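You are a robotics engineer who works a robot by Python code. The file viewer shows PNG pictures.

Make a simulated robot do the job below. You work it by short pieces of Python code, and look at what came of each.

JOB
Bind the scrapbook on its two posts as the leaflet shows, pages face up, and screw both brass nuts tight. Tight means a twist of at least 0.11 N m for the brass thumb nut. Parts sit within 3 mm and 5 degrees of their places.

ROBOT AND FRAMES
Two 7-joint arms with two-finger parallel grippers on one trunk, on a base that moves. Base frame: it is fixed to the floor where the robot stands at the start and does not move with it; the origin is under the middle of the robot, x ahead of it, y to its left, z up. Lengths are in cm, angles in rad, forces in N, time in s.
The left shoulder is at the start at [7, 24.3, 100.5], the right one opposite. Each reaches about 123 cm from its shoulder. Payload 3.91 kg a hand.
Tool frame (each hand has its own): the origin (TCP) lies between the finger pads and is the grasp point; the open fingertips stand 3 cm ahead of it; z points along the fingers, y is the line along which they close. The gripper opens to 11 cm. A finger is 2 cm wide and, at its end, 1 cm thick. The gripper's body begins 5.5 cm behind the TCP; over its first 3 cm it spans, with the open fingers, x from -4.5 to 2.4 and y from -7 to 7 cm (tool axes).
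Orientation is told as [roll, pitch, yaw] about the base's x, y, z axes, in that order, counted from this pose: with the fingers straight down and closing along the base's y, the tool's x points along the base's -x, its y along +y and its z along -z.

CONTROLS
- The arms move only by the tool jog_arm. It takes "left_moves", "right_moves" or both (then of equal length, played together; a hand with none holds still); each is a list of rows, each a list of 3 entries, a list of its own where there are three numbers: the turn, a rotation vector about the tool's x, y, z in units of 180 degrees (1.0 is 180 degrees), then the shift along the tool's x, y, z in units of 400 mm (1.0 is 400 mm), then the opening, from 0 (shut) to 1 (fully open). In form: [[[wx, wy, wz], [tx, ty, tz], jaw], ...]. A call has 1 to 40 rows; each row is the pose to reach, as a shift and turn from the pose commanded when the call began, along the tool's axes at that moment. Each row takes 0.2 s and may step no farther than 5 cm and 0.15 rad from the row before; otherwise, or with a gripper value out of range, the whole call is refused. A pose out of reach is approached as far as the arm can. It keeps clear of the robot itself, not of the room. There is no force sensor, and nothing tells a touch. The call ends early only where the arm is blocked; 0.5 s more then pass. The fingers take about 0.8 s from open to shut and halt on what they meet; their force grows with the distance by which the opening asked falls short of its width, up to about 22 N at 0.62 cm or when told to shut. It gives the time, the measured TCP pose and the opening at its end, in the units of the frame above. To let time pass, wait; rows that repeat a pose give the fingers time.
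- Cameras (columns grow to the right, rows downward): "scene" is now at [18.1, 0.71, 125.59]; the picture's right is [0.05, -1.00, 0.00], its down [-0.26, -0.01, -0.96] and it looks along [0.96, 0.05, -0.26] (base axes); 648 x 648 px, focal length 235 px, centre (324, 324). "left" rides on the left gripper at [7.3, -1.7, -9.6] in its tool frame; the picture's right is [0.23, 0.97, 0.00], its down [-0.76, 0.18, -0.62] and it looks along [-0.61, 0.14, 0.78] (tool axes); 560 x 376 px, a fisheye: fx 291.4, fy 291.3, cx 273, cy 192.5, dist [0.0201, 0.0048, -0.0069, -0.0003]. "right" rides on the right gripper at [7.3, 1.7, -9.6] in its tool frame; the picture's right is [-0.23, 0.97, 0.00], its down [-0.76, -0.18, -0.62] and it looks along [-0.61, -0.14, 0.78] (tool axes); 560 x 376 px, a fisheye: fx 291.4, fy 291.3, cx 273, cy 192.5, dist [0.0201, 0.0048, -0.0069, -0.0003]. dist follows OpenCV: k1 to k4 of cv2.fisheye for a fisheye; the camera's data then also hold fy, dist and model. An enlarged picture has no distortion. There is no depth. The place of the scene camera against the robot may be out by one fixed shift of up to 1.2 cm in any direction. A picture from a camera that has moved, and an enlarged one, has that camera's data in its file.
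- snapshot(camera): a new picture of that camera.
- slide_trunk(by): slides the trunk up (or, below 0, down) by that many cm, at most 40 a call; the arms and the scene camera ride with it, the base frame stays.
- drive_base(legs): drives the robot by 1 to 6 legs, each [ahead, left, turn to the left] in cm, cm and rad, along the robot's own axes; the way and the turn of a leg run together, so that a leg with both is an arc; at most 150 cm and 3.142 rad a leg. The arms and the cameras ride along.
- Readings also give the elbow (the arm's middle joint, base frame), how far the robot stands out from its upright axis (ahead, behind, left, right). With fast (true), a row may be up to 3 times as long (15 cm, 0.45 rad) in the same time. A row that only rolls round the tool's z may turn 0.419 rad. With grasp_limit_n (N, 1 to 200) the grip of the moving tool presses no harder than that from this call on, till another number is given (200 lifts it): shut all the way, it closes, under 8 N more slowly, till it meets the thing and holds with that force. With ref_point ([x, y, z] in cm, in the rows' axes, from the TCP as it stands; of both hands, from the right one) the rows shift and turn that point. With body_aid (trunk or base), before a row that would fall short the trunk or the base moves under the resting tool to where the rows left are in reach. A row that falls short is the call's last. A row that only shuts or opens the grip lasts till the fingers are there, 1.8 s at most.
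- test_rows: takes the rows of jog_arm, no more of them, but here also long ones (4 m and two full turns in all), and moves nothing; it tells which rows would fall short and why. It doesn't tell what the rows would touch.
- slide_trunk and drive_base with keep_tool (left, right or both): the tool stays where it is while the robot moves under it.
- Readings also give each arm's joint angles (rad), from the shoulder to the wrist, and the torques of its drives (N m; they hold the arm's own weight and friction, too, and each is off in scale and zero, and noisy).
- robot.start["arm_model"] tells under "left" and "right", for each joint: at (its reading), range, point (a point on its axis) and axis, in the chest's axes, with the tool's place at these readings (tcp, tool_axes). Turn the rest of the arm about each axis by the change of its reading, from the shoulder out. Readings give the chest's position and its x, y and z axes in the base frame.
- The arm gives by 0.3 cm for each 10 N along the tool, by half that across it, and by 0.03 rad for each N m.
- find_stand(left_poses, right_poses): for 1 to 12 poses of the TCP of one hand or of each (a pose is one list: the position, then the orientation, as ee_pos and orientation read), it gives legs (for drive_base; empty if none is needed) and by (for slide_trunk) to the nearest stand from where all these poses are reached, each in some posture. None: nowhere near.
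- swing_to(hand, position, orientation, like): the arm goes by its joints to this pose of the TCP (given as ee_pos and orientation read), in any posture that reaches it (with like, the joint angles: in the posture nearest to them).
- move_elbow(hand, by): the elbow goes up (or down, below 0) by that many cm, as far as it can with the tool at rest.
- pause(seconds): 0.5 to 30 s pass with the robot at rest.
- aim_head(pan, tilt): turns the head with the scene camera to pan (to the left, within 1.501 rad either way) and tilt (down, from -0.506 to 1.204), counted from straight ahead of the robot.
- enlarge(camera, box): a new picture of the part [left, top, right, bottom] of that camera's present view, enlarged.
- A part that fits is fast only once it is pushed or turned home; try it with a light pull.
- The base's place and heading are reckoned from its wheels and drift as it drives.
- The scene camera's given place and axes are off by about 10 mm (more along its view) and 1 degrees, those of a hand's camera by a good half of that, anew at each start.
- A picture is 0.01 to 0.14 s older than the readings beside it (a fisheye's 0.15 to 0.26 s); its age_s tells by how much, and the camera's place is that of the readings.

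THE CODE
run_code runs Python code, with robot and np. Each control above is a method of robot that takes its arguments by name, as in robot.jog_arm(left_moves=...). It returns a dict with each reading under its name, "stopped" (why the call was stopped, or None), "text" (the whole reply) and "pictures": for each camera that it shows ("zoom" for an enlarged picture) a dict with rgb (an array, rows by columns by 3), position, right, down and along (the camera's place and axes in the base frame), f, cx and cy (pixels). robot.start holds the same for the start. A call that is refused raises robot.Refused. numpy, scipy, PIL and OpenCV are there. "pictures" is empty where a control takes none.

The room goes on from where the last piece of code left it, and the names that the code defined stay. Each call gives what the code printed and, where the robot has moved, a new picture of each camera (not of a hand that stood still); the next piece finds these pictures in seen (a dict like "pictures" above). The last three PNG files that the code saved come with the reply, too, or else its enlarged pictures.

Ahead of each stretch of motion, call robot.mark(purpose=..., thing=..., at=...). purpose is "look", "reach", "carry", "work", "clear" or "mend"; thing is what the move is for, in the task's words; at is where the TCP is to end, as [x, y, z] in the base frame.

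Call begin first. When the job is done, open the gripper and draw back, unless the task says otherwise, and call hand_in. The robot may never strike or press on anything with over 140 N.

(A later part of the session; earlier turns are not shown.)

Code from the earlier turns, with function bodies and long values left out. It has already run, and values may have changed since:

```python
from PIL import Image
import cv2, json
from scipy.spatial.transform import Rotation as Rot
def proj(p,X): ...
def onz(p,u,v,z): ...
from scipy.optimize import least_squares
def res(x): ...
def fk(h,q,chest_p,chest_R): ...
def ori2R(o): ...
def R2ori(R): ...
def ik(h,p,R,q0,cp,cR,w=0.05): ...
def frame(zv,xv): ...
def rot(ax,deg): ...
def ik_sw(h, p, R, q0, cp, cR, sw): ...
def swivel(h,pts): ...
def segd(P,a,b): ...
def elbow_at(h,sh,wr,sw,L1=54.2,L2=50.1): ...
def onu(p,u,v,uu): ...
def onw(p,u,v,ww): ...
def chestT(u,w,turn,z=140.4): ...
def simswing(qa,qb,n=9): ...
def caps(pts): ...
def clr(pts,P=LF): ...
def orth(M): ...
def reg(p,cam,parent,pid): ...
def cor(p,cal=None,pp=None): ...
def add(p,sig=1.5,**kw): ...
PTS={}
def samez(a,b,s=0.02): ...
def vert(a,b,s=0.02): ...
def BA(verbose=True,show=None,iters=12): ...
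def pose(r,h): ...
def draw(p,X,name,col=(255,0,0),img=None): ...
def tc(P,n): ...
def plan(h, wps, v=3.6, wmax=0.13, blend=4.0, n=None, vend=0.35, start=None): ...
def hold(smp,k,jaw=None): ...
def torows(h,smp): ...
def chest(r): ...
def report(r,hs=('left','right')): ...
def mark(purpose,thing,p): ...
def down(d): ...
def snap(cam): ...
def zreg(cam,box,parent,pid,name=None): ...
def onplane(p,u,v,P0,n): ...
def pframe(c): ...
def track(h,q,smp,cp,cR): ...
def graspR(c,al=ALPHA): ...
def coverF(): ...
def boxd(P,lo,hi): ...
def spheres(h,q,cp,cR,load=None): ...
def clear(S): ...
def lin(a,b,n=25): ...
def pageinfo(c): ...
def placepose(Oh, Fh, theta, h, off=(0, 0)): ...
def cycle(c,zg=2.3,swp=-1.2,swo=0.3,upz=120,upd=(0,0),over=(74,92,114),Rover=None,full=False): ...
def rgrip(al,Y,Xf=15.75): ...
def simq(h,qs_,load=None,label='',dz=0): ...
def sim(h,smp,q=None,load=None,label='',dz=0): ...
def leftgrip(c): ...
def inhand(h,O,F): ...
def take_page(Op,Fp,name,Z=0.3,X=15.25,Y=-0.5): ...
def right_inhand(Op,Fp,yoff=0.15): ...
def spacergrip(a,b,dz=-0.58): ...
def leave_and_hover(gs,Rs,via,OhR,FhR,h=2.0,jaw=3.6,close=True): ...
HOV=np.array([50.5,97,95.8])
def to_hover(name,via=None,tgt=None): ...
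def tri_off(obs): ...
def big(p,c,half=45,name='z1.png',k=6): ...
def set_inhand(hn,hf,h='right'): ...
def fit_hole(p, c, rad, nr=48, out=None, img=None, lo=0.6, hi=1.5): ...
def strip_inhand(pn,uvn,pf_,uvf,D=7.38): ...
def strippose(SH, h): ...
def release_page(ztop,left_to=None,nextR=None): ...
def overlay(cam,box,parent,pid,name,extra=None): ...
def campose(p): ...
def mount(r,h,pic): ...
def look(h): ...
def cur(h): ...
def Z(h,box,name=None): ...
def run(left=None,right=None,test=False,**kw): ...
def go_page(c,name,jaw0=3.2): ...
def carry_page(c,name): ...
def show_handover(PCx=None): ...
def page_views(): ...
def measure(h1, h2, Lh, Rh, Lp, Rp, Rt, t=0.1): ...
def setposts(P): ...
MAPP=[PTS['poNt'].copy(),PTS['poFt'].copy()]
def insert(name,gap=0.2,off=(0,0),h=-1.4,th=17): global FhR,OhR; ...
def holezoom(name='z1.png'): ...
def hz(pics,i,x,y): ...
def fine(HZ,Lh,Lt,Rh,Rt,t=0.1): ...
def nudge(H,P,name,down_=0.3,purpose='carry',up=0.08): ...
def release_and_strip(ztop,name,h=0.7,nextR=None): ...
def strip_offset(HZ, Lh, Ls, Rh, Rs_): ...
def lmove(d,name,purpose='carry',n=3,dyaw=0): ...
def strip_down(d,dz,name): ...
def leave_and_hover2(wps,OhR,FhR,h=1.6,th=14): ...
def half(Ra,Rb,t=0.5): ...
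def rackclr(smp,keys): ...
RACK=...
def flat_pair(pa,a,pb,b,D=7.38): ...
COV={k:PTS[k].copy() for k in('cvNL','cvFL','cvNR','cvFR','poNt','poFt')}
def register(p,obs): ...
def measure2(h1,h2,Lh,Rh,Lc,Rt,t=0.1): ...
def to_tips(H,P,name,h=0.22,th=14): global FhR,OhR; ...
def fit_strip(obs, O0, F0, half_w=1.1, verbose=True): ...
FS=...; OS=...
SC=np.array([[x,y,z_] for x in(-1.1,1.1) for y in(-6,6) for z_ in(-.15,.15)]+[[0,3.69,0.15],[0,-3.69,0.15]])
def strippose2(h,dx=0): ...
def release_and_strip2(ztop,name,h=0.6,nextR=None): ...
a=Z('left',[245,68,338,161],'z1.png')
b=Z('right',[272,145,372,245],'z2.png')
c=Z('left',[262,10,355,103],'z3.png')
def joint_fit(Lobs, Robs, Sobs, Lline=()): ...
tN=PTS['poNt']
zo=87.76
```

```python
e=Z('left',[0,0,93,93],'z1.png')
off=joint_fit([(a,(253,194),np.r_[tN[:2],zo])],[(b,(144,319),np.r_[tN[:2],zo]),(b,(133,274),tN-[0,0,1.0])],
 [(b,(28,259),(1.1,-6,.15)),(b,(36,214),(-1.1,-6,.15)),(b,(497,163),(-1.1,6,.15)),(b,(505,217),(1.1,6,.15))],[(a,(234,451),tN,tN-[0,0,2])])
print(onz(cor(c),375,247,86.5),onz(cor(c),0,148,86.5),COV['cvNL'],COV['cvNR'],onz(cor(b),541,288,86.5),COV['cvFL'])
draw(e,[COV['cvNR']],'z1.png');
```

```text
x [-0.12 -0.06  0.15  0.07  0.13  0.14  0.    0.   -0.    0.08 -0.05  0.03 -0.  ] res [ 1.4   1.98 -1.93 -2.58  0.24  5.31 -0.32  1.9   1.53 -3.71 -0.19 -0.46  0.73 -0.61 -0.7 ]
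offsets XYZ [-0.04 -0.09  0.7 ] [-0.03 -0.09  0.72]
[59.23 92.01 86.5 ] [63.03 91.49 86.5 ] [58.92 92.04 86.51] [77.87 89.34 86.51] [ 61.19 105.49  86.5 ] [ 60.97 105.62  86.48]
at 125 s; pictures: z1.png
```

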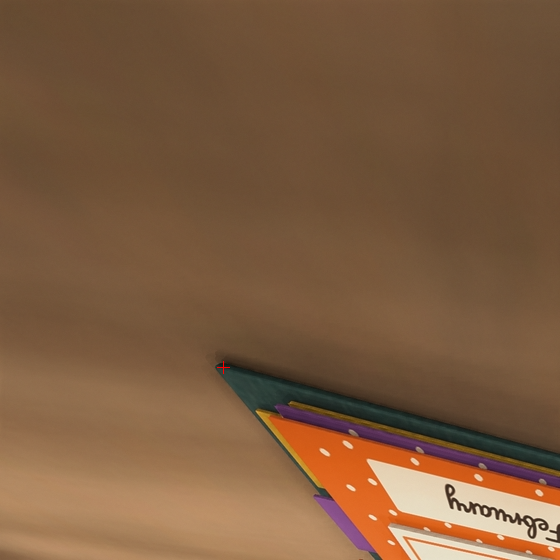

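```python
Fc=coverF();r=lmove(Fc@[0.07,0.09,-0.45],'white spacer')
a=Z('left',[245,68,338,161],'z1.png');b=Z('right',[272,145,372,245],'z2.png')
```

```text
left cam-pose [60.82 94.23 93.35] err [-0.06 -0.18 -0.03] [-0.02  0.17 -0.  ]
t 125.9 stopped None chest z 122.48
left p [60.83 94.12 93.3 ] z [ 0.05  0.43 -0.9 ] x [-0.12 -0.89 -0.43] grip 2.05 
   q [ 1.42  0.51 -1.59  1.8  -2.17  1.43 -1.72] sw -0.04 clr 11.3 elb [  9.97  78.58 115.16] tq [35.01 -3.97 26.24 -5.42 -0.45 -0.55  0.21]
at 126 s; pictures: scene, right, left, z1.png, z2.png
```

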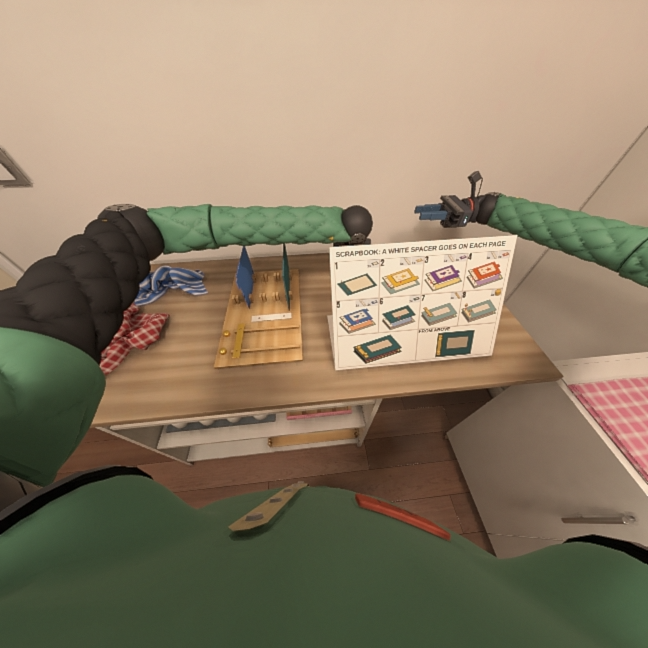

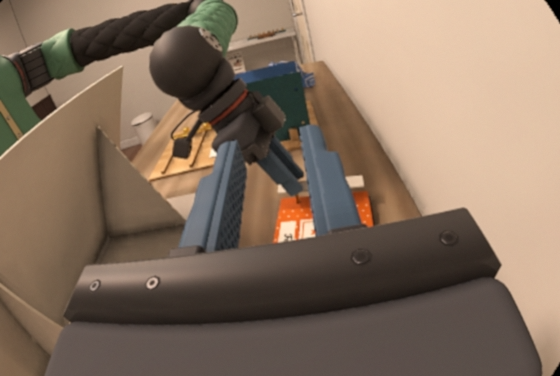

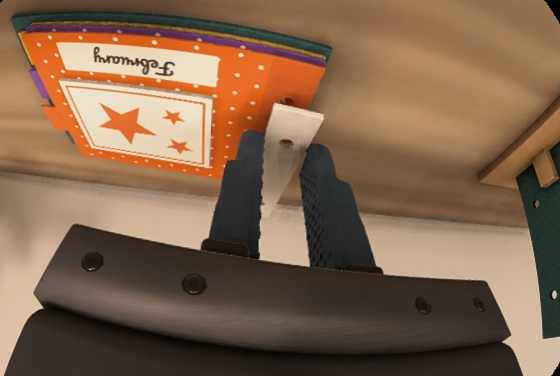

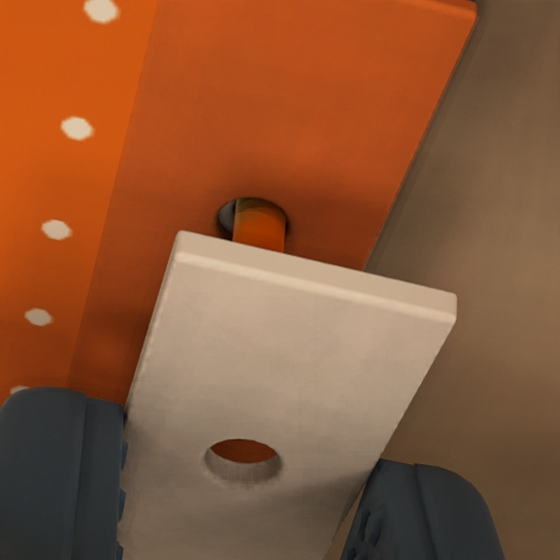

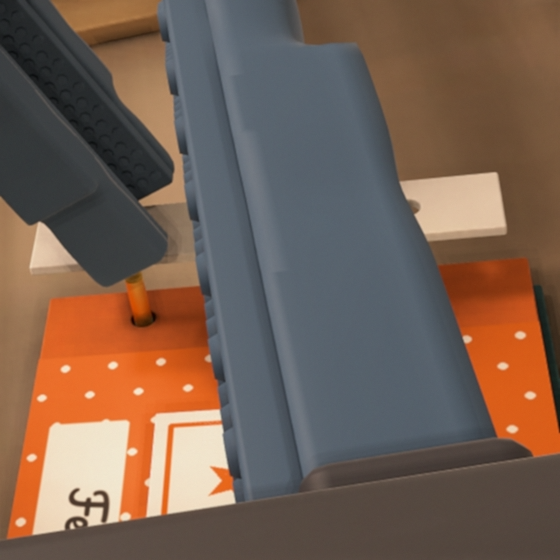

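```python
off=joint_fit([(a,(261,220),np.r_[tN[:2],zo])],[(b,(143,317),np.r_[tN[:2],zo])],
 [(b,(30,268),(1.1,-6,.15)),(b,(37,223),(-1.1,-6,.15)),(b,(498,173),(-1.1,6,.15)),(b,(507,228),(1.1,6,.15))])
im=np.vstack([cv2.resize(b['rgb'][200:340,10:210],None,fx=4,fy=4,interpolation=cv2.INTER_CUBIC),cv2.resize(b['rgb'][160:260,340:540],None,fx=4,fy=4,interpolation=cv2.INTER_CUBIC)]);Image.fromarray(im).save('z1.png')
```

```text
x [-0.06 -0.    0.37 -0.01  0.14  0.14  0.   -0.    0.    0.04 -0.02  0.   -0.  ] res [ 0.25  1.02 -0.87  0.91 -0.82  2.58  1.74 -3.38 -0.04  0.11  0.16 -0.47]
offsets XYZ [ 0.01 -0.09  0.49] [ 0.02 -0.09  0.49]
at 126 s; pictures: z1.png
```

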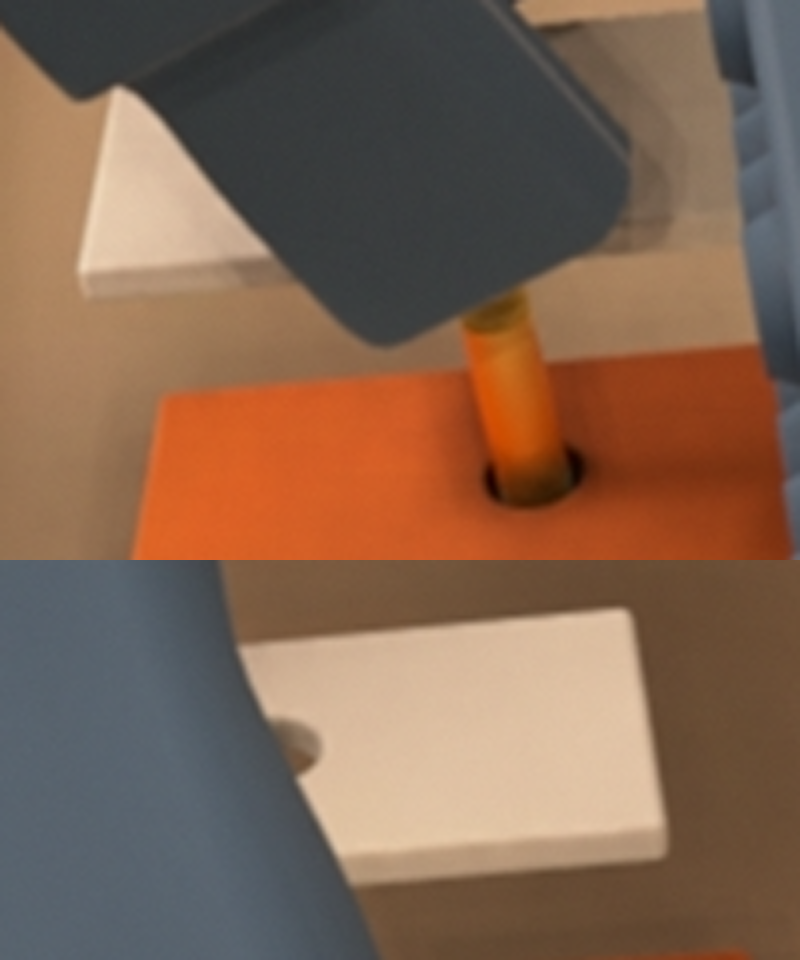

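```python
off=joint_fit([(a,(261,220),np.r_[tN[:2],zo])],[(b,(142.9,317.6),np.r_[tN[:2],zo]),(b,(133.4,277.6),tN-[0,0,1.0])],
 [(b,(29.4,266.6),(1.1,-6,.15)),(b,(497.4,171.4),(-1.1,6,.15)),(b,(506.6,226.1),(1.1,6,.15)),(b,(405.6,206.4),(0,3.69,.15))])
```

```text
x [-0.06 -0.    0.38  0.08  0.14  0.13  0.    0.   -0.    0.03 -0.01 -0.    0.  ] res [ 0.    0.77 -0.8  -1.66  0.1   2.06 -0.32 -0.04  0.2  -0.03  0.12 -0.47  0.76  0.07]
offsets XYZ [-0.   -0.09  0.53] [ 0.01 -0.09  0.48]
at 126 s; pictures: none, as the robot has not moved
```

```python
r=strip_down((Fc@[0,0.08,0])[:2],-2.35,'white spacer');b=Z('right',[272,145,372,245],'z2.png')
```

```text
left cam-pose [60.87 94.33 91.02] err [0.04 0.02 0.02] [ 0.16 -0.08  0.05]
t 127.2 stopped None chest z 122.48
left p [60.75 94.27 90.99] z [ 0.05  0.43 -0.9 ] x [-0.13 -0.89 -0.43] grip 2.05 
   q [ 1.4   0.5  -1.61  1.79 -2.2   1.41 -1.72] sw -0.03 clr 11.6 elb [ 10.19  78.45 113.97] tq [35.59 -2.76 25.29 -3.64 -0.3  -0.73  0.19]
at 127 s; pictures: scene, left, z1.png, z2.png
```

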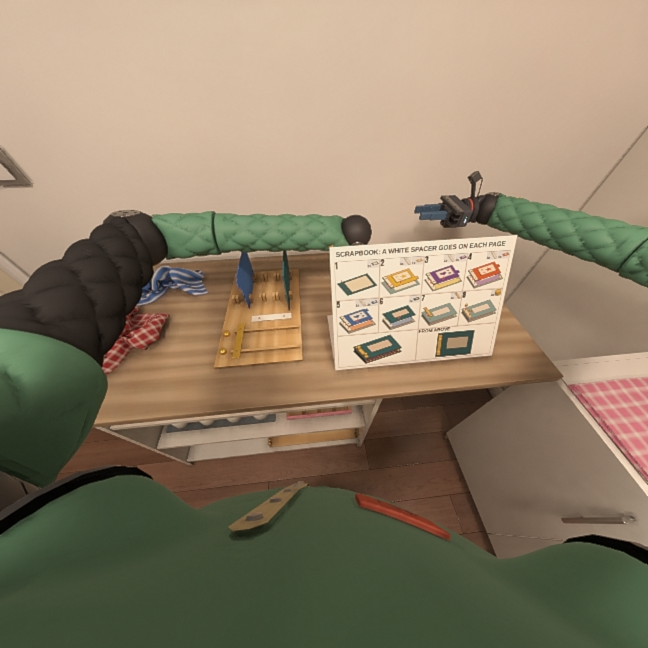

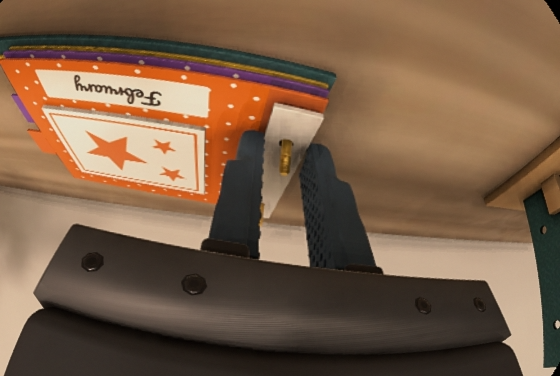

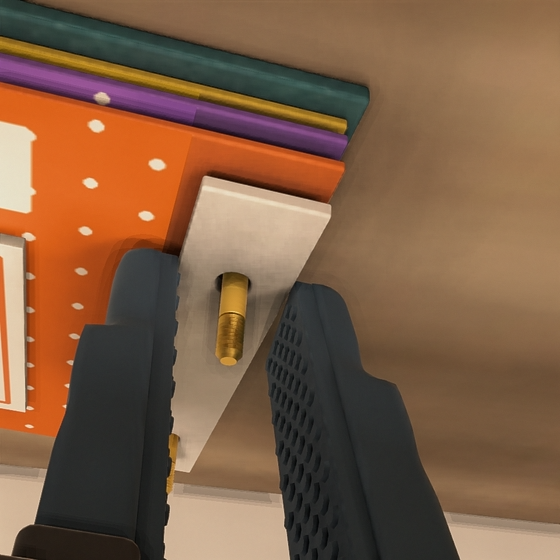

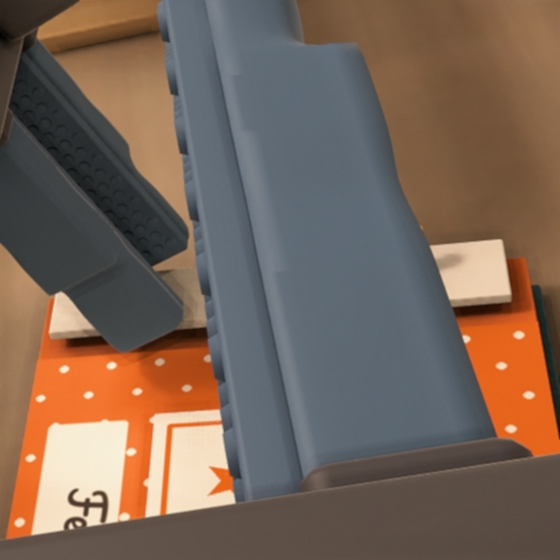

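```python
PTS['pBn']=PTS['pBf']+(PTS['pYn']-PTS['pYf']+PTS['pPn']-PTS['pPf'])/2
r=go_page('B','blue page');k2=Z('right',[270,160,380,270],'z3.png')
assert 0.04<r['left_grip_width']<0.25
OhL,FhL=carry_page('B','blue page');Op,Fp,e1,e2=show_handover()
```

```text
left 19 [leaf,wall,shelf,rack,table] [ 7.53 11.48 68.87 -1.5   1.82]   sw -0.06 lim 0.32 q [ 1.42  1.05 -1.43  1.96 -1.63  1.61 -2.02]
left cam-pose [ 27.15  90.43 101.26] err [-0.17 -0.01 -0.03] [-0.23 -0.16 -0.03]
t 131.9 stopped None chest z 122.37
left p [ 27.23  90.24 101.19] z [-0. -0. -1.] x [ 0.01 -1.    0.  ] grip 0.14 
   q [ 1.41  1.07 -1.41  1.98 -1.64  1.62 -2.01] sw -0.08 clr 30.9 elb [-16.24  64.14 118.46] tq [26.32  1.02 24.55 -6.82 -0.26 -0.08  0.38]
 left 20 [leaf,wall,shelf,rack,table] [16.75  8.34 60.51 -1.5  13.09] load [11.95 11.74 63.56  0.    2.22] sw -0.09 lim 0.19 q [ 1.64  0.31 -1.42  1.42 -1.53  1.75 -0.25]
left cam-pose [ 66.73  95.85 116.58] err [-0.27 -0.15 -0.19] [0.11 0.04 0.33]
t 136.3 stopped None chest z 122.07
left p [ 67.08  96.   116.66] z [ 0.  0. -1.] x [1. 0. 0.] grip 0.08 
   q [ 1.67  0.33 -1.43  1.45 -1.51  1.74 -0.22] sw -0.07 clr 26.7 elb [ 19.8   80.27 127.57] tq [41.62 -3.92 24.55 -5.4  -0.14 -0.34  0.32]
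at 136 s; pictures: scene, left, z3.png, z1.png, z2.png
```

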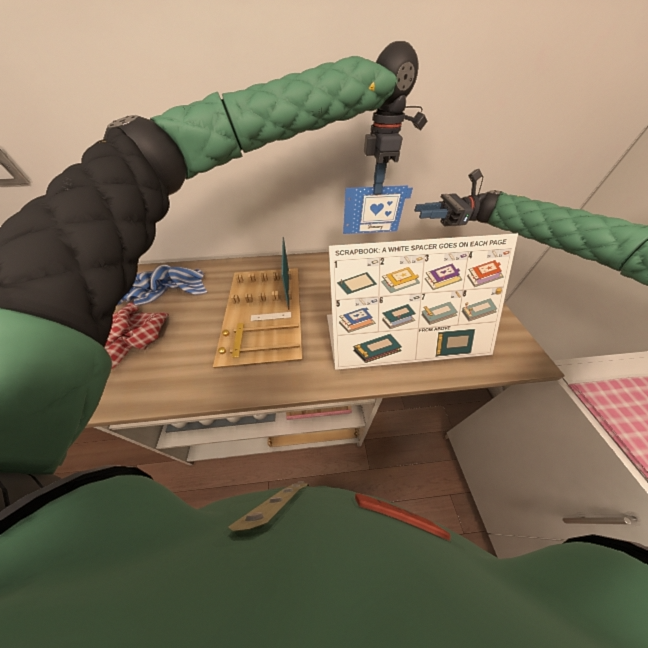

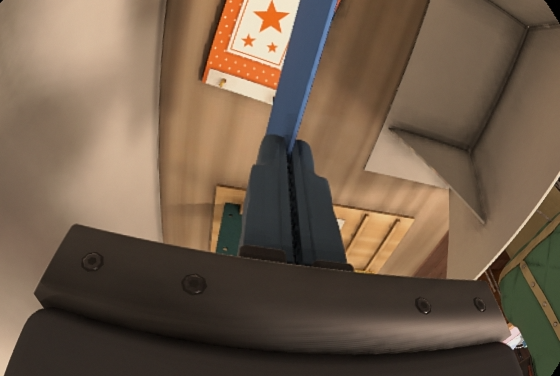

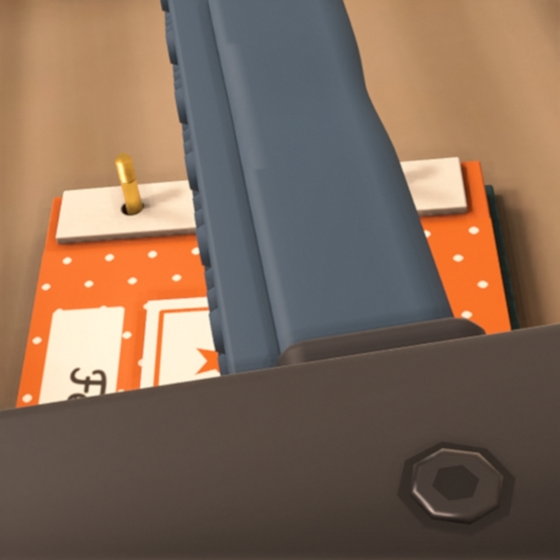

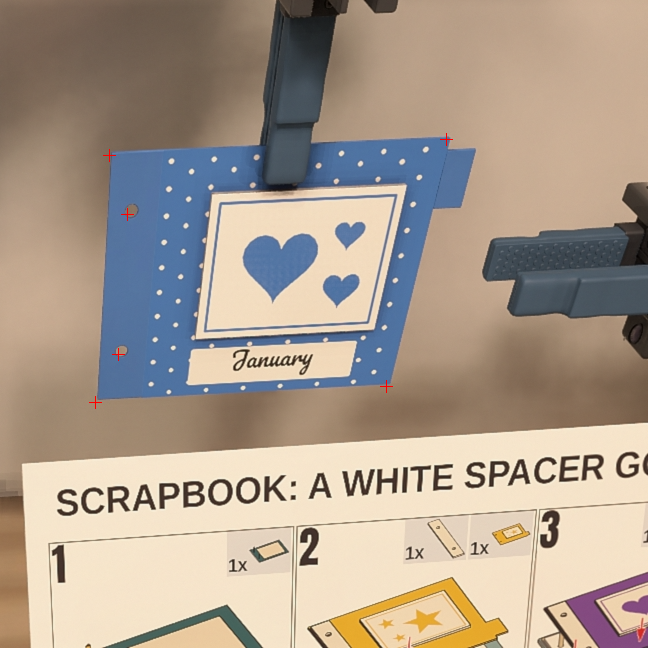

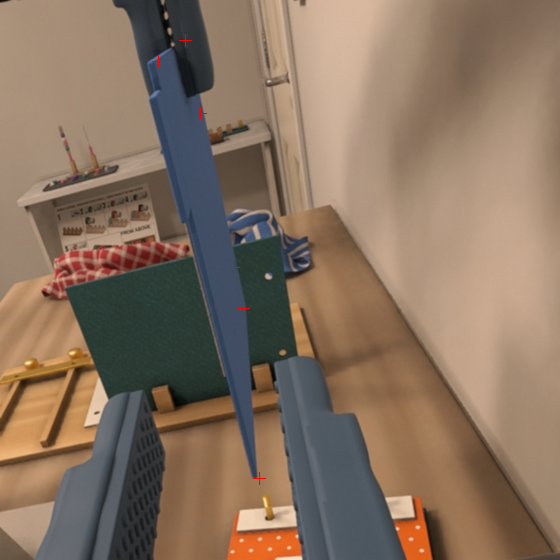

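```python
r=take_page(Op,Fp,'blue page',Z=0.25)
assert 0.25<r['right_grip_width']<0.55
pl,Rl=cur('left');Op=pl+Rl@OhL;Fp=Rl@FhL;OhR,FhR=right_inhand(Op,Fp,0.13);OhR[2]-=0.1;print(OhR)
d3_=PTS['w3r']-PTS['w3l'];d3_[2]=0;d3_/=np.linalg.norm(d3_)
for psi in(-14,-18,-22):
  for uc in(33,33.6,34.2):
    R3=frame([0,0,-1],rot([0,0,1],psi)@d3_);g3=PTS['w3l']+d3_*(uc-31.2);g3[2]=89.9;print(psi,uc,rackclr([(g3+[0,0,dz],R3,4) for dz in(0,1,2,3,4,6)],'G'),end=' | ')
```

```text
right cam-pose [ 74.64  95.84 108.12] err [-0.04  0.18 -0.08] [0.42 0.05 0.27]
t 138.6 stopped None chest z 122.11
right p [ 74.93  95.98 108.09] z [-1.   -0.01  0.  ] x [ 0.   -0.01  1.  ] grip 0.43 
   q [ 1.42  0.76 -1.57  1.43 -0.04  1.12 -1.72] sw 0.01 clr 9.3 elb [112.62  49.43 115.45] tq [49.66  3.26 19.65 -1.    0.75 -0.22 -0.36]
[ 0.58  0.13 15.05]
-14 33 0.57 | -14 33.6 0.51 | -14 34.2 0.66 | -18 33 0.99 | -18 33.6 0.97 | -18 34.2 1.1 | -22 33 1.45 | -22 33.6 1.44 | -22 34.2 0.84 |
at 139 s; pictures: scene, right
```

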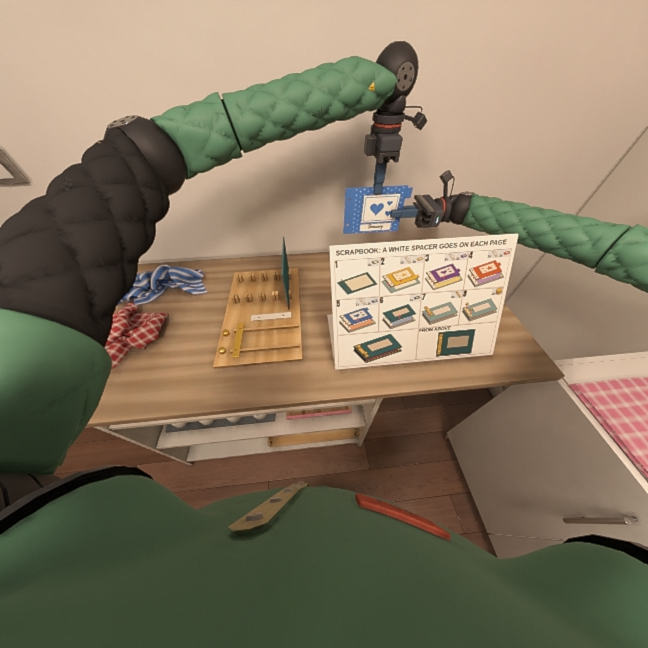

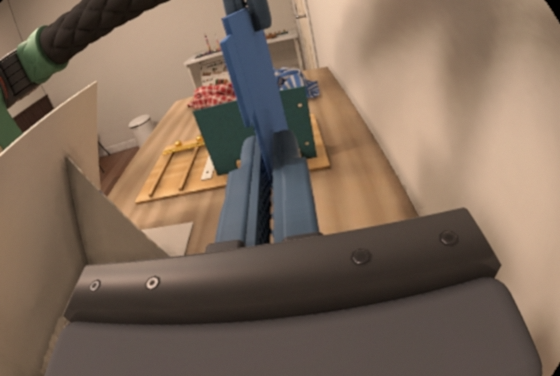

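```python
R3=frame([0,0,-1],rot([0,0,1],-20)@d3_);g3=PTS['w3l']+d3_*(33.5-31.2);g3[2]=89.9
sL,sR,pf=leave_and_hover2([([45,91,117],half(cur('left')[1],R3),3),([32,78,108],R3,4.2),(g3+[-0.35,0,2.4],R3,4.2)],OhR,FhR,h=1.5)
print(rackclr(sL,'G'));assert rackclr(sL,'G')>1.2
mark('carry','blue page',pf);r=run(sL,sR)
m1=Z('left',[215,40,385,250],'z1.png');m2=Z('scene',[235,255,315,335],'z2.png')
```

```text
left 19 [leaf,wall,shelf,rack,table] [ 9.7   8.47 60.48 -0.31  2.9 ]   sw -0.01 lim 0.24 q [ 1.34  1.04 -1.54  2.21 -1.77  1.5  -0.52]
 right 23 [leaf,wall,shelf,rack,table] [ 4.34  6.86 11.6  31.41  3.96] load [20.6   5.81 64.42 18.05  5.37] sw 0.40 lim 0.49 q [ 1.61  0.71 -2.07  1.43  0.15  0.91 -0.4 ]
1.22
left cam-pose [33.11 77.69 92.54] err [-0.05 -0.02  0.24] [-0.25  0.08 -0.34]
right cam-pose [75.88 96.06 95.43] err [0.18 0.08 0.11] [-0.05 -0.2  -0.5 ]
t 144.8 stopped None chest z 122.17
left p [33.53 77.77 92.49] z [-0.   -0.01 -1.  ] x [ 0.94 -0.33 -0.  ] grip 4.2 
   q [ 1.34  1.03 -1.53  2.22 -1.76  1.52 -0.51] sw -0.02 clr 19.0 elb [-15.03  64.79 115.46] tq [26.53  0.04 22.81 -5.03  0.17 -0.5   0.37]
right p [76.02 96.01 95.43] z [-0.96  0.14 -0.25] x [ 0.15  0.99 -0.  ] grip 0.43 
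   q [ 1.63  0.73 -2.08  1.45  0.15  0.9  -0.41] sw 0.40 clr 9.1 elb [111.57  50.88 122.79] tq [49.6  -0.11 17.86 -2.57  0.62  0.57 -0.43]
at 145 s; pictures: scene, right, left, z1.png, z2.png
```

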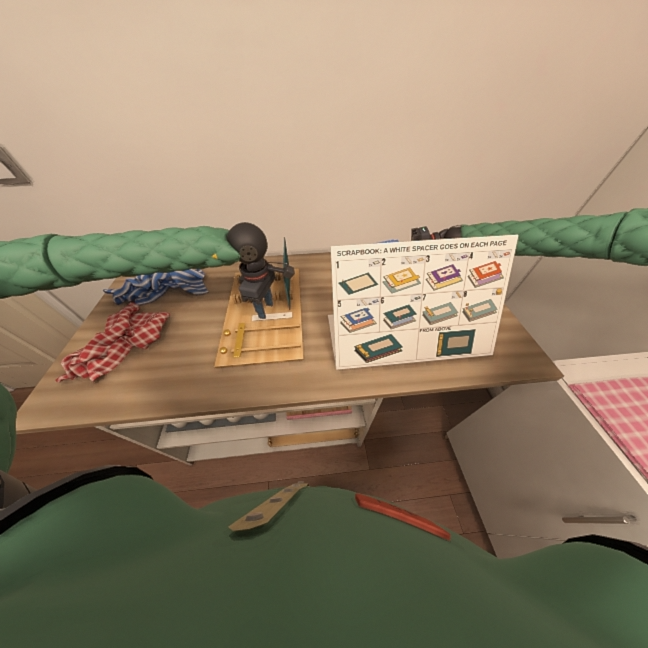

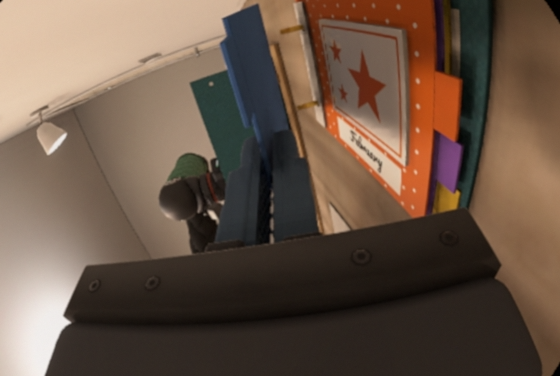

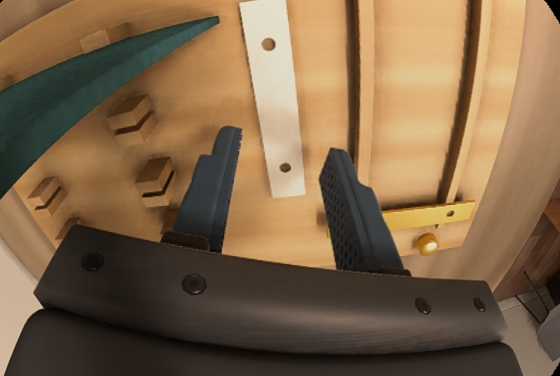

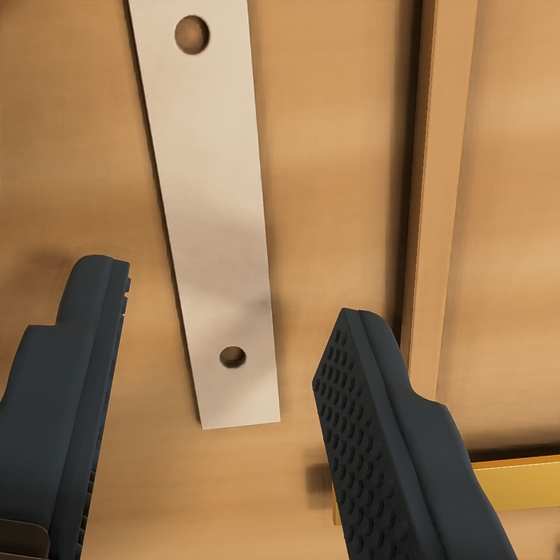

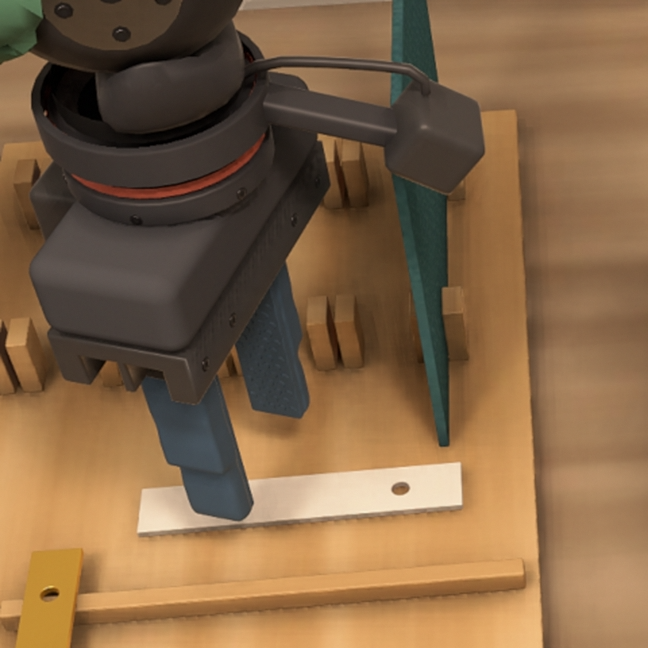

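```python
a_,b_=flat_pair(m1,(233,357),m1,(192.5,35));print(a_,b_,cur('left')[0])
g3=a_+(b_-a_)/7.38*2.3;g3[2]=a_[2]-0.33+3;print(g3,rackclr([(g3+[0.3,0,0],R3,4)],'G'));mark('reach','white spacer',g3)
r=run(left=hold(plan('left',[(g3+[0,0,1.0],R3,4.0),(g3,R3,3.8)],v=1.2,vend=0.25,blend=0.5),1,jaw=0.0))
m1=Z('left',[215,20,385,250],'z1.png');m2=Z('scene',[235,255,315,335],'z2.png')
```

```text
[30.85 77.64 87.26] [38.22 77.8  87.26] [33.11 77.69 92.54]
[33.15 77.69 89.93] 1.23
left cam-pose [33.05 77.67 89.94] err [-0.1  -0.01  0.01] [-0.01 -0.05  0.18]
t 146.4 stopped None chest z 122.17
left p [33.18 77.72 89.85] z [-0. -0. -1.] x [ 0.95 -0.32 -0.  ] grip 2.1 
   q [ 1.31  1.03 -1.55  2.21 -1.81  1.49 -0.5 ] sw -0.01 clr 19.4 elb [-15.03  64.58 114.27] tq [24.31  0.41 21.7  -3.09  0.29 -0.26  0.27]
at 146 s; pictures: scene, left, z1.png, z2.png
```

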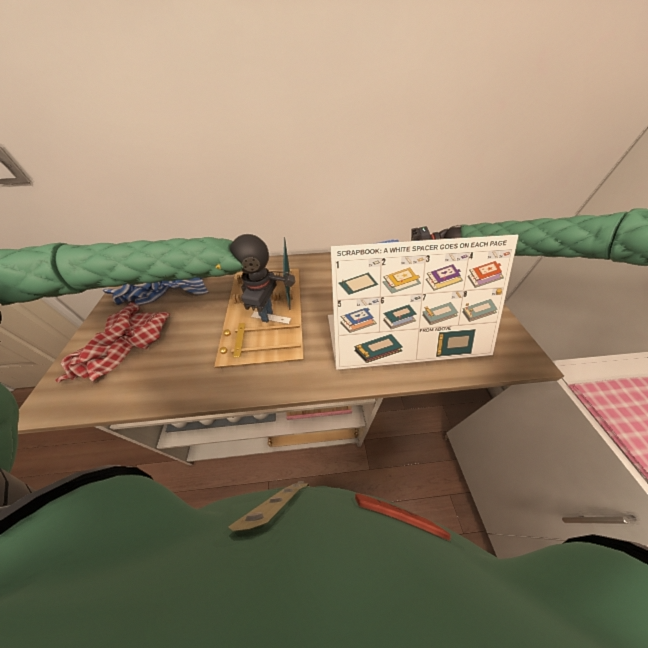

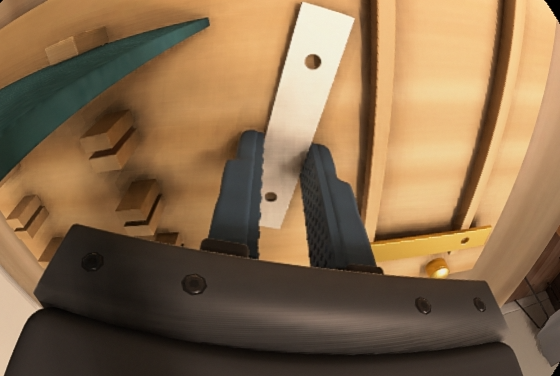

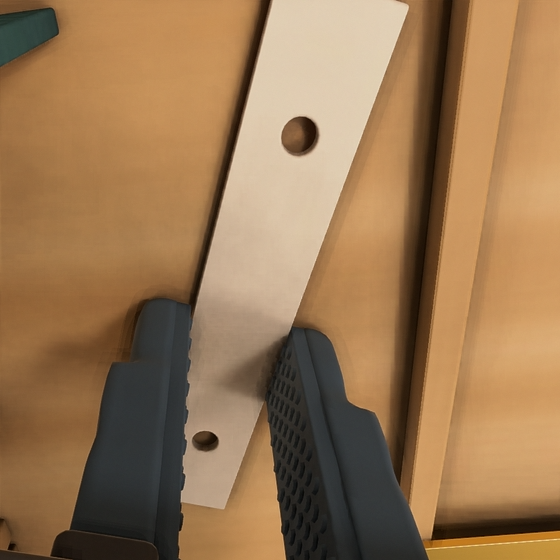

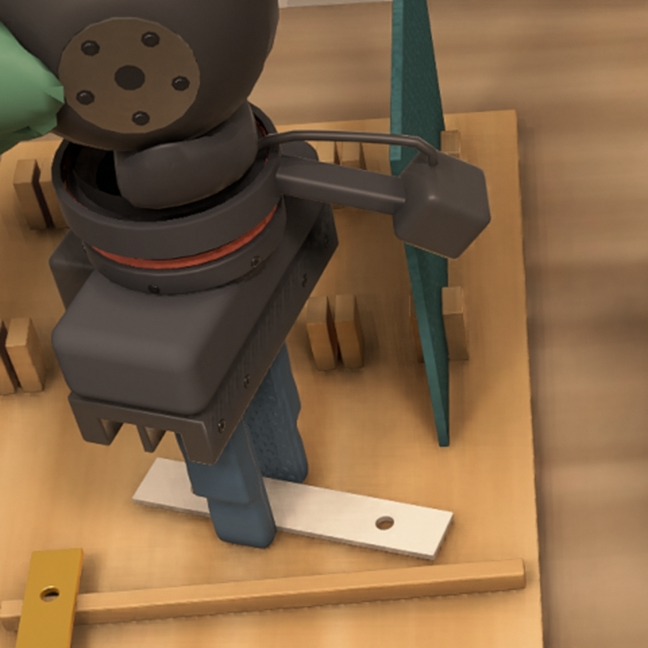

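```python
p0,R0=cur('left');Rc=down(coverF()[:,1]);ld=np.array([[x,y,2.9] for x in np.linspace(-4.7,7.4,7) for y in(-1.1,1.1)])
smp=plan('left',[(p0+[0,0,2],R0,0),(p0+[-1,0,8],R0,0),(p0+[-1,1,17],half(R0,Rc,0.25),0),([43,90,107.5],Rc,0),([HOV[0],HOV[1],106.5],Rc,0),(HOV,Rc,0)],blend=4,v=4)
sim('left',smp,load=ld);print(rackclr(smp,'G'),min(boxd(p+ld@R.T,*RACK['G']).min() for p,R,j in smp))
mark('carry','white spacer',HOV);r=run(left=smp);h1,h2=page_views()
```

```text
left 21 [leaf,wall,shelf,rack,table] [ 9.54  8.97 78.85 -0.25  1.9 ] load [13.08  9.59 88.03  0.    2.49] sw -0.07 lim 0.29 q [ 1.42  0.61 -1.5   1.64 -1.69  1.56 -2.05]
1.23 3.2856426726182786
left cam-pose [50.66 97.41 95.68] err [ 0.16  0.41 -0.12] [-0.16  0.32 -0.01]
t 151.6 stopped None chest z 122.35
left p [50.63 97.1  95.7 ] z [-0.01 -0.   -1.  ] x [-0.14 -0.99  0.  ] grip 2.06 
   q [ 1.42  0.62 -1.49  1.67 -1.7   1.57 -2.03] sw -0.08 clr 22.1 elb [  4.39  77.03 115.91] tq [37.3  -2.34 24.52 -4.98  0.   -0.44  0.1 ]
at 152 s; pictures: scene, left, z1.png, z2.png
```

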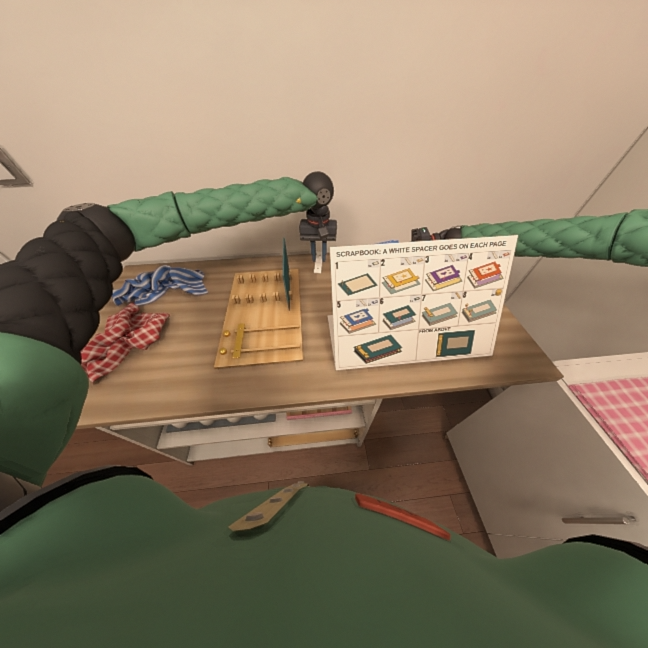

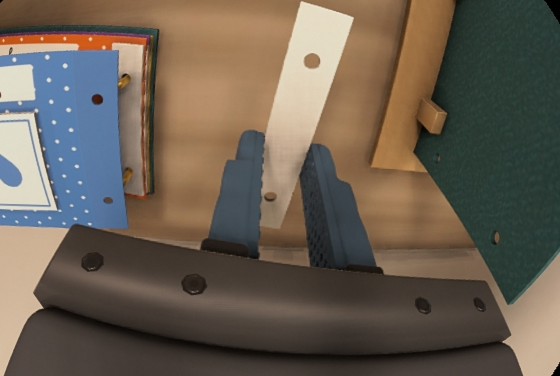

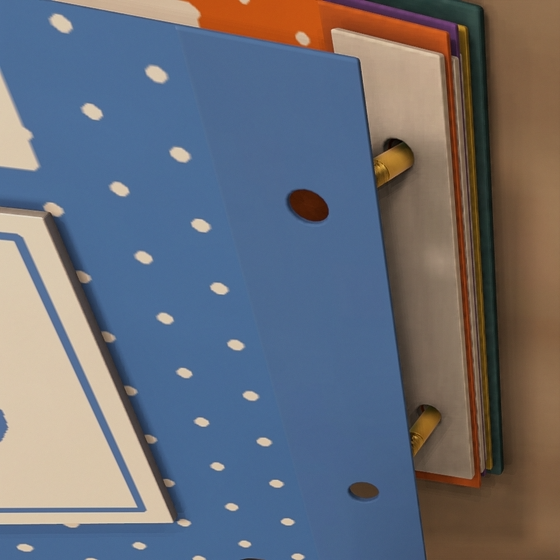

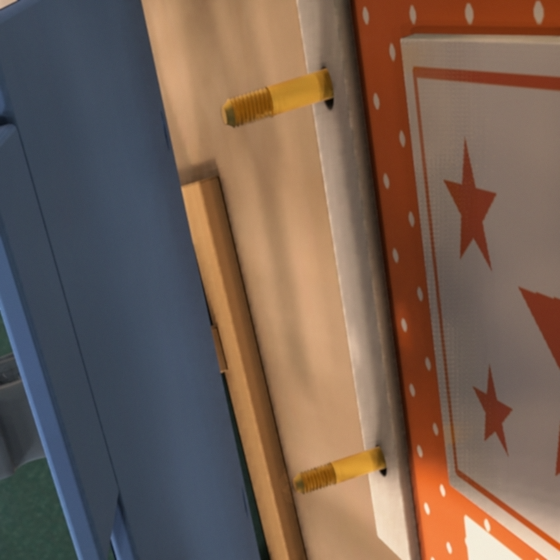

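```python
def enh(p,cs,name='z1.png',half=40,k=6):
    o=[]
    for c in cs:
        a=p['rgb'][c[1]-half:c[1]+half,c[0]-half:c[0]+half].astype(float);g=a[half-10:half+10,:half-8].reshape(-1,3).mean(0)
        a=np.clip(128+(a-g)*4,0,255).astype(np.uint8);o.append(cv2.resize(a,None,fx=k,fy=k,interpolation=cv2.INTER_CUBIC))
    Image.fromarray(np.hstack(o)).save(name)
enh(h2,[(246,505),(166,131)])
```

```text
at 152 s; pictures: z1.png
```

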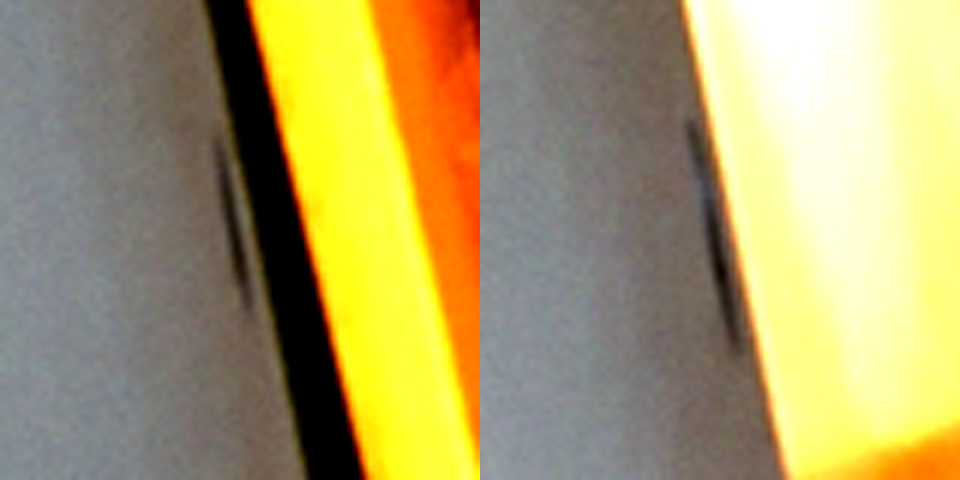

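```python
Rh=[(206+234/6-0.4,465+226/6-0.4),(126+235/6-0.4,91+236/6-0.4)]
H,P=measure2(h1,h2,[(308,205),(363.5,491)],Rh,[(484,7),(502,475)],[(294,486),(224,114)])
H2,P2=measure(h1,h2,[(308,205),(363.5,491)],Rh,[(402,155),(430,415)],[(381,458),(327,85)],[(294,486),(224,114)])
```

```text
cam shift [ 0.2  -0.12  0.03] res [ 0.82 -0.07 -1.53 -0.04]
  cam shift [-0.04 -0.04  0.03] res [ 0.3  -0.18 -0.27  0.17]
N [61.12 95.05 91.4 ] [0.01 0.01] offset XYZ [0.26 0.1  1.34]
F [ 62.2  102.33  91.38] [0.01 0.01] offset XYZ [0.32 0.08 1.33]
N hole [60.95 95.11 91.35] [0.07 0.07] pred [61.06 95.03 91.56] | post [60.67 95.03 87.9 ] [0.07 0.07] tip [60.69 94.97 89.99] map [60.84 94.98 90.06] | off [0.28 0.08]
F hole [ 62.   102.41  91.34] [0.05 0.05] pred [ 62.15 102.33  91.55] | post [ 61.72 102.33  87.93] [0.05 0.05] tip [ 61.72 102.34  89.97] map [ 61.88 102.29  90.06] | off [0.29 0.08]
spacing 7.374606999488623 7.379017767066305
at 152 s; pictures: none, as the robot has not moved
```

```python
HZ=to_tips(H,P,'blue page',h=0.2)
```

```text
right cam-pose [75.57 96.06 94.17] err [-0.08  0.09 -0.01] [-0.19 -0.14  0.12]
t 153.3 stopped None chest z 122.35
right p [75.59 95.76 94.13] z [-0.96  0.13 -0.24] x [ 0.14  0.99 -0.  ] grip 0.43 
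   q [ 1.61  0.72 -2.08  1.44  0.15  0.9  -0.42] sw 0.40 clr 9.1 elb [111.39  51.44 122.  ] tq [48.8  -0.17 17.87 -2.78  0.47  0.45 -0.38]
at 153 s; pictures: scene, right, z1.png
```

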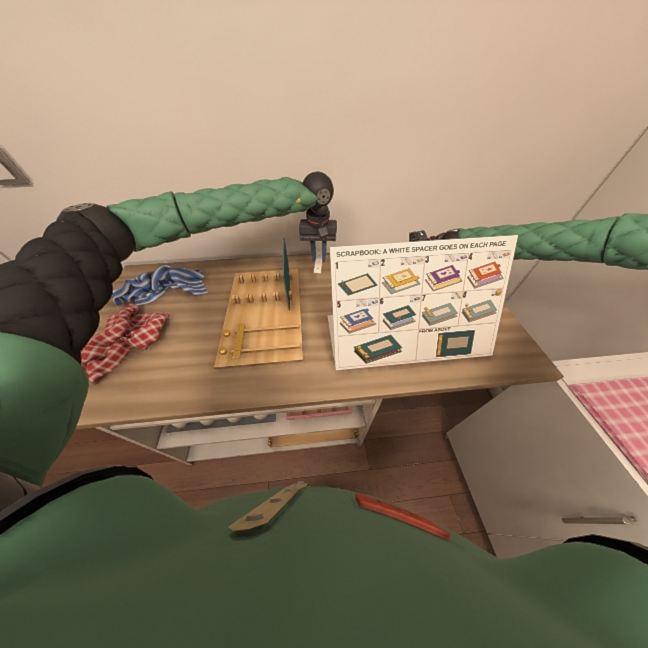

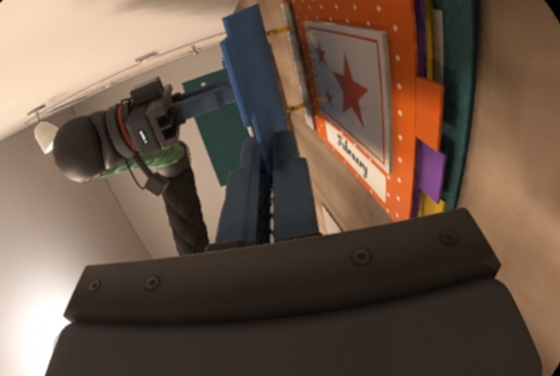

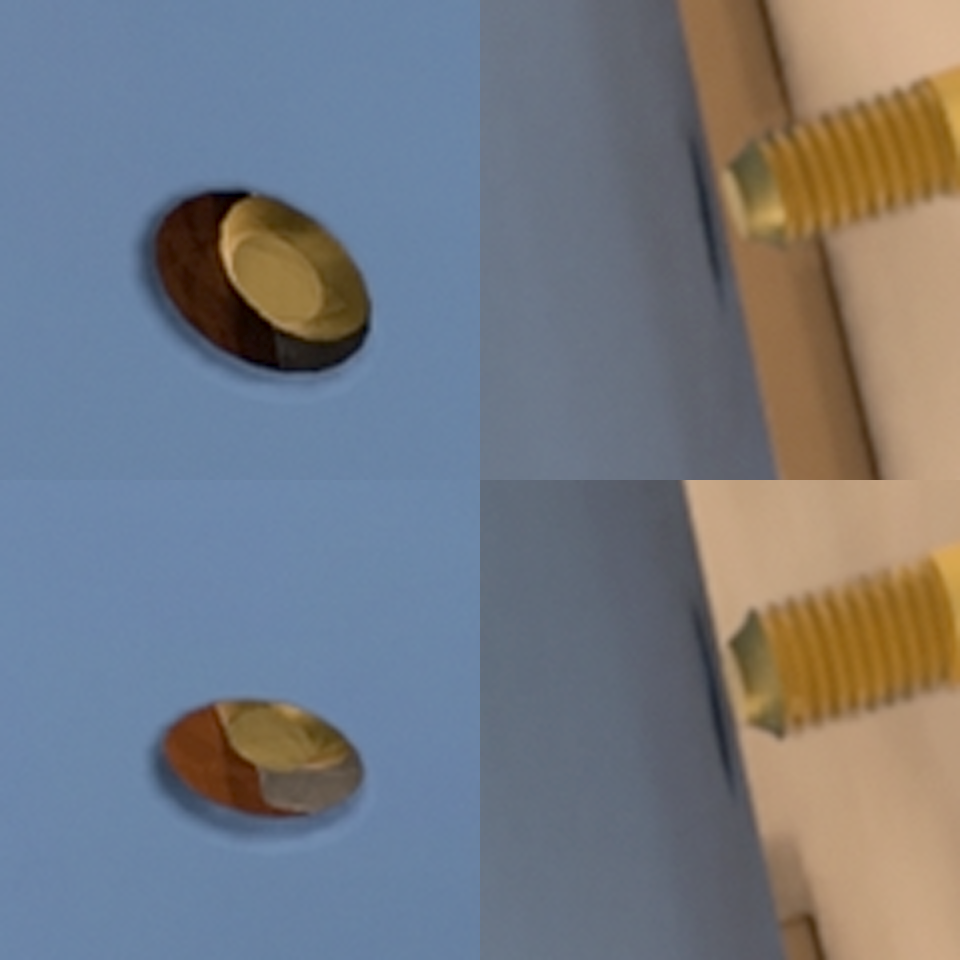

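```python
H,P=fine(HZ,[(263,281),(263,757)],[(277,278),(271,738)],[(707,215),(715,700)],[(735,205),(736,685)])
```

```text
hole [60.75 95.09 90.17] [0.01 0.01] tip [60.83 95.12 89.96] [0.01 0.01] offset XYZ [-0.07 -0.04  0.21]
hole [ 61.78 102.38  90.15] [0. 0.] tip [ 61.84 102.42  89.97] [0.02 0.02] offset XYZ [-0.06 -0.04  0.18]
at 153 s; pictures: none, as the robot has not moved
```

```python
def insert(name,gap=0.2,off=(0,0),h=-1.4,th=17,th0=14,mid=-0.4):
    global OhR,FhR
    Fc=coverF();H=[PTS['po'+k+'t']+[0,0,gap]+Fc[:,0]*off[0]+Fc[:,1]*off[1] for k in 'NF'];OhR,FhR=set_inhand(*H)
    p,R=cur('right');p1=p-Fc[:,0]*off[0]-Fc[:,1]*off[1];p2=p1+[0,0,mid-gap];pf,Rf=placepose(OhR,FhR,th,h);mark('carry',name,pf)
    run(right=[(p1,R,0)]+plan('right',[(p2,R,0),(pf,Rf,0)],v=0.5,wmax=0.025,vend=0.25,start=(p1,R),blend=0.15))
    return Z('left',[55,70,190,205],'z1.png')
j1=insert('blue page',gap=0.2,off=(-0.065,-0.04),h=-1.25,th=16.5)
k1=Z('left',[265,15,358,108],'z2.png');k2=Z('left',[225,150,318,243],'z3.png')
```

```text
right cam-pose [75.5  95.99 93.36] err [ 0.04 -0.12  0.05] [ 0.05  0.51 -0.07]
t 154.6 stopped None chest z 122.35
right p [75.68 95.96 93.19] z [-0.95  0.13 -0.28] x [ 0.14  0.99 -0.01] grip 0.43 
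   q [ 1.61  0.71 -2.09  1.44  0.13  0.89 -0.41] sw 0.41 clr 9.0 elb [111.09  51.77 122.14] tq [49.93 -0.22 17.72 -3.38  0.44  0.5  -0.36]
at 155 s; pictures: scene, right, z1.png, z2.png, z3.png
```

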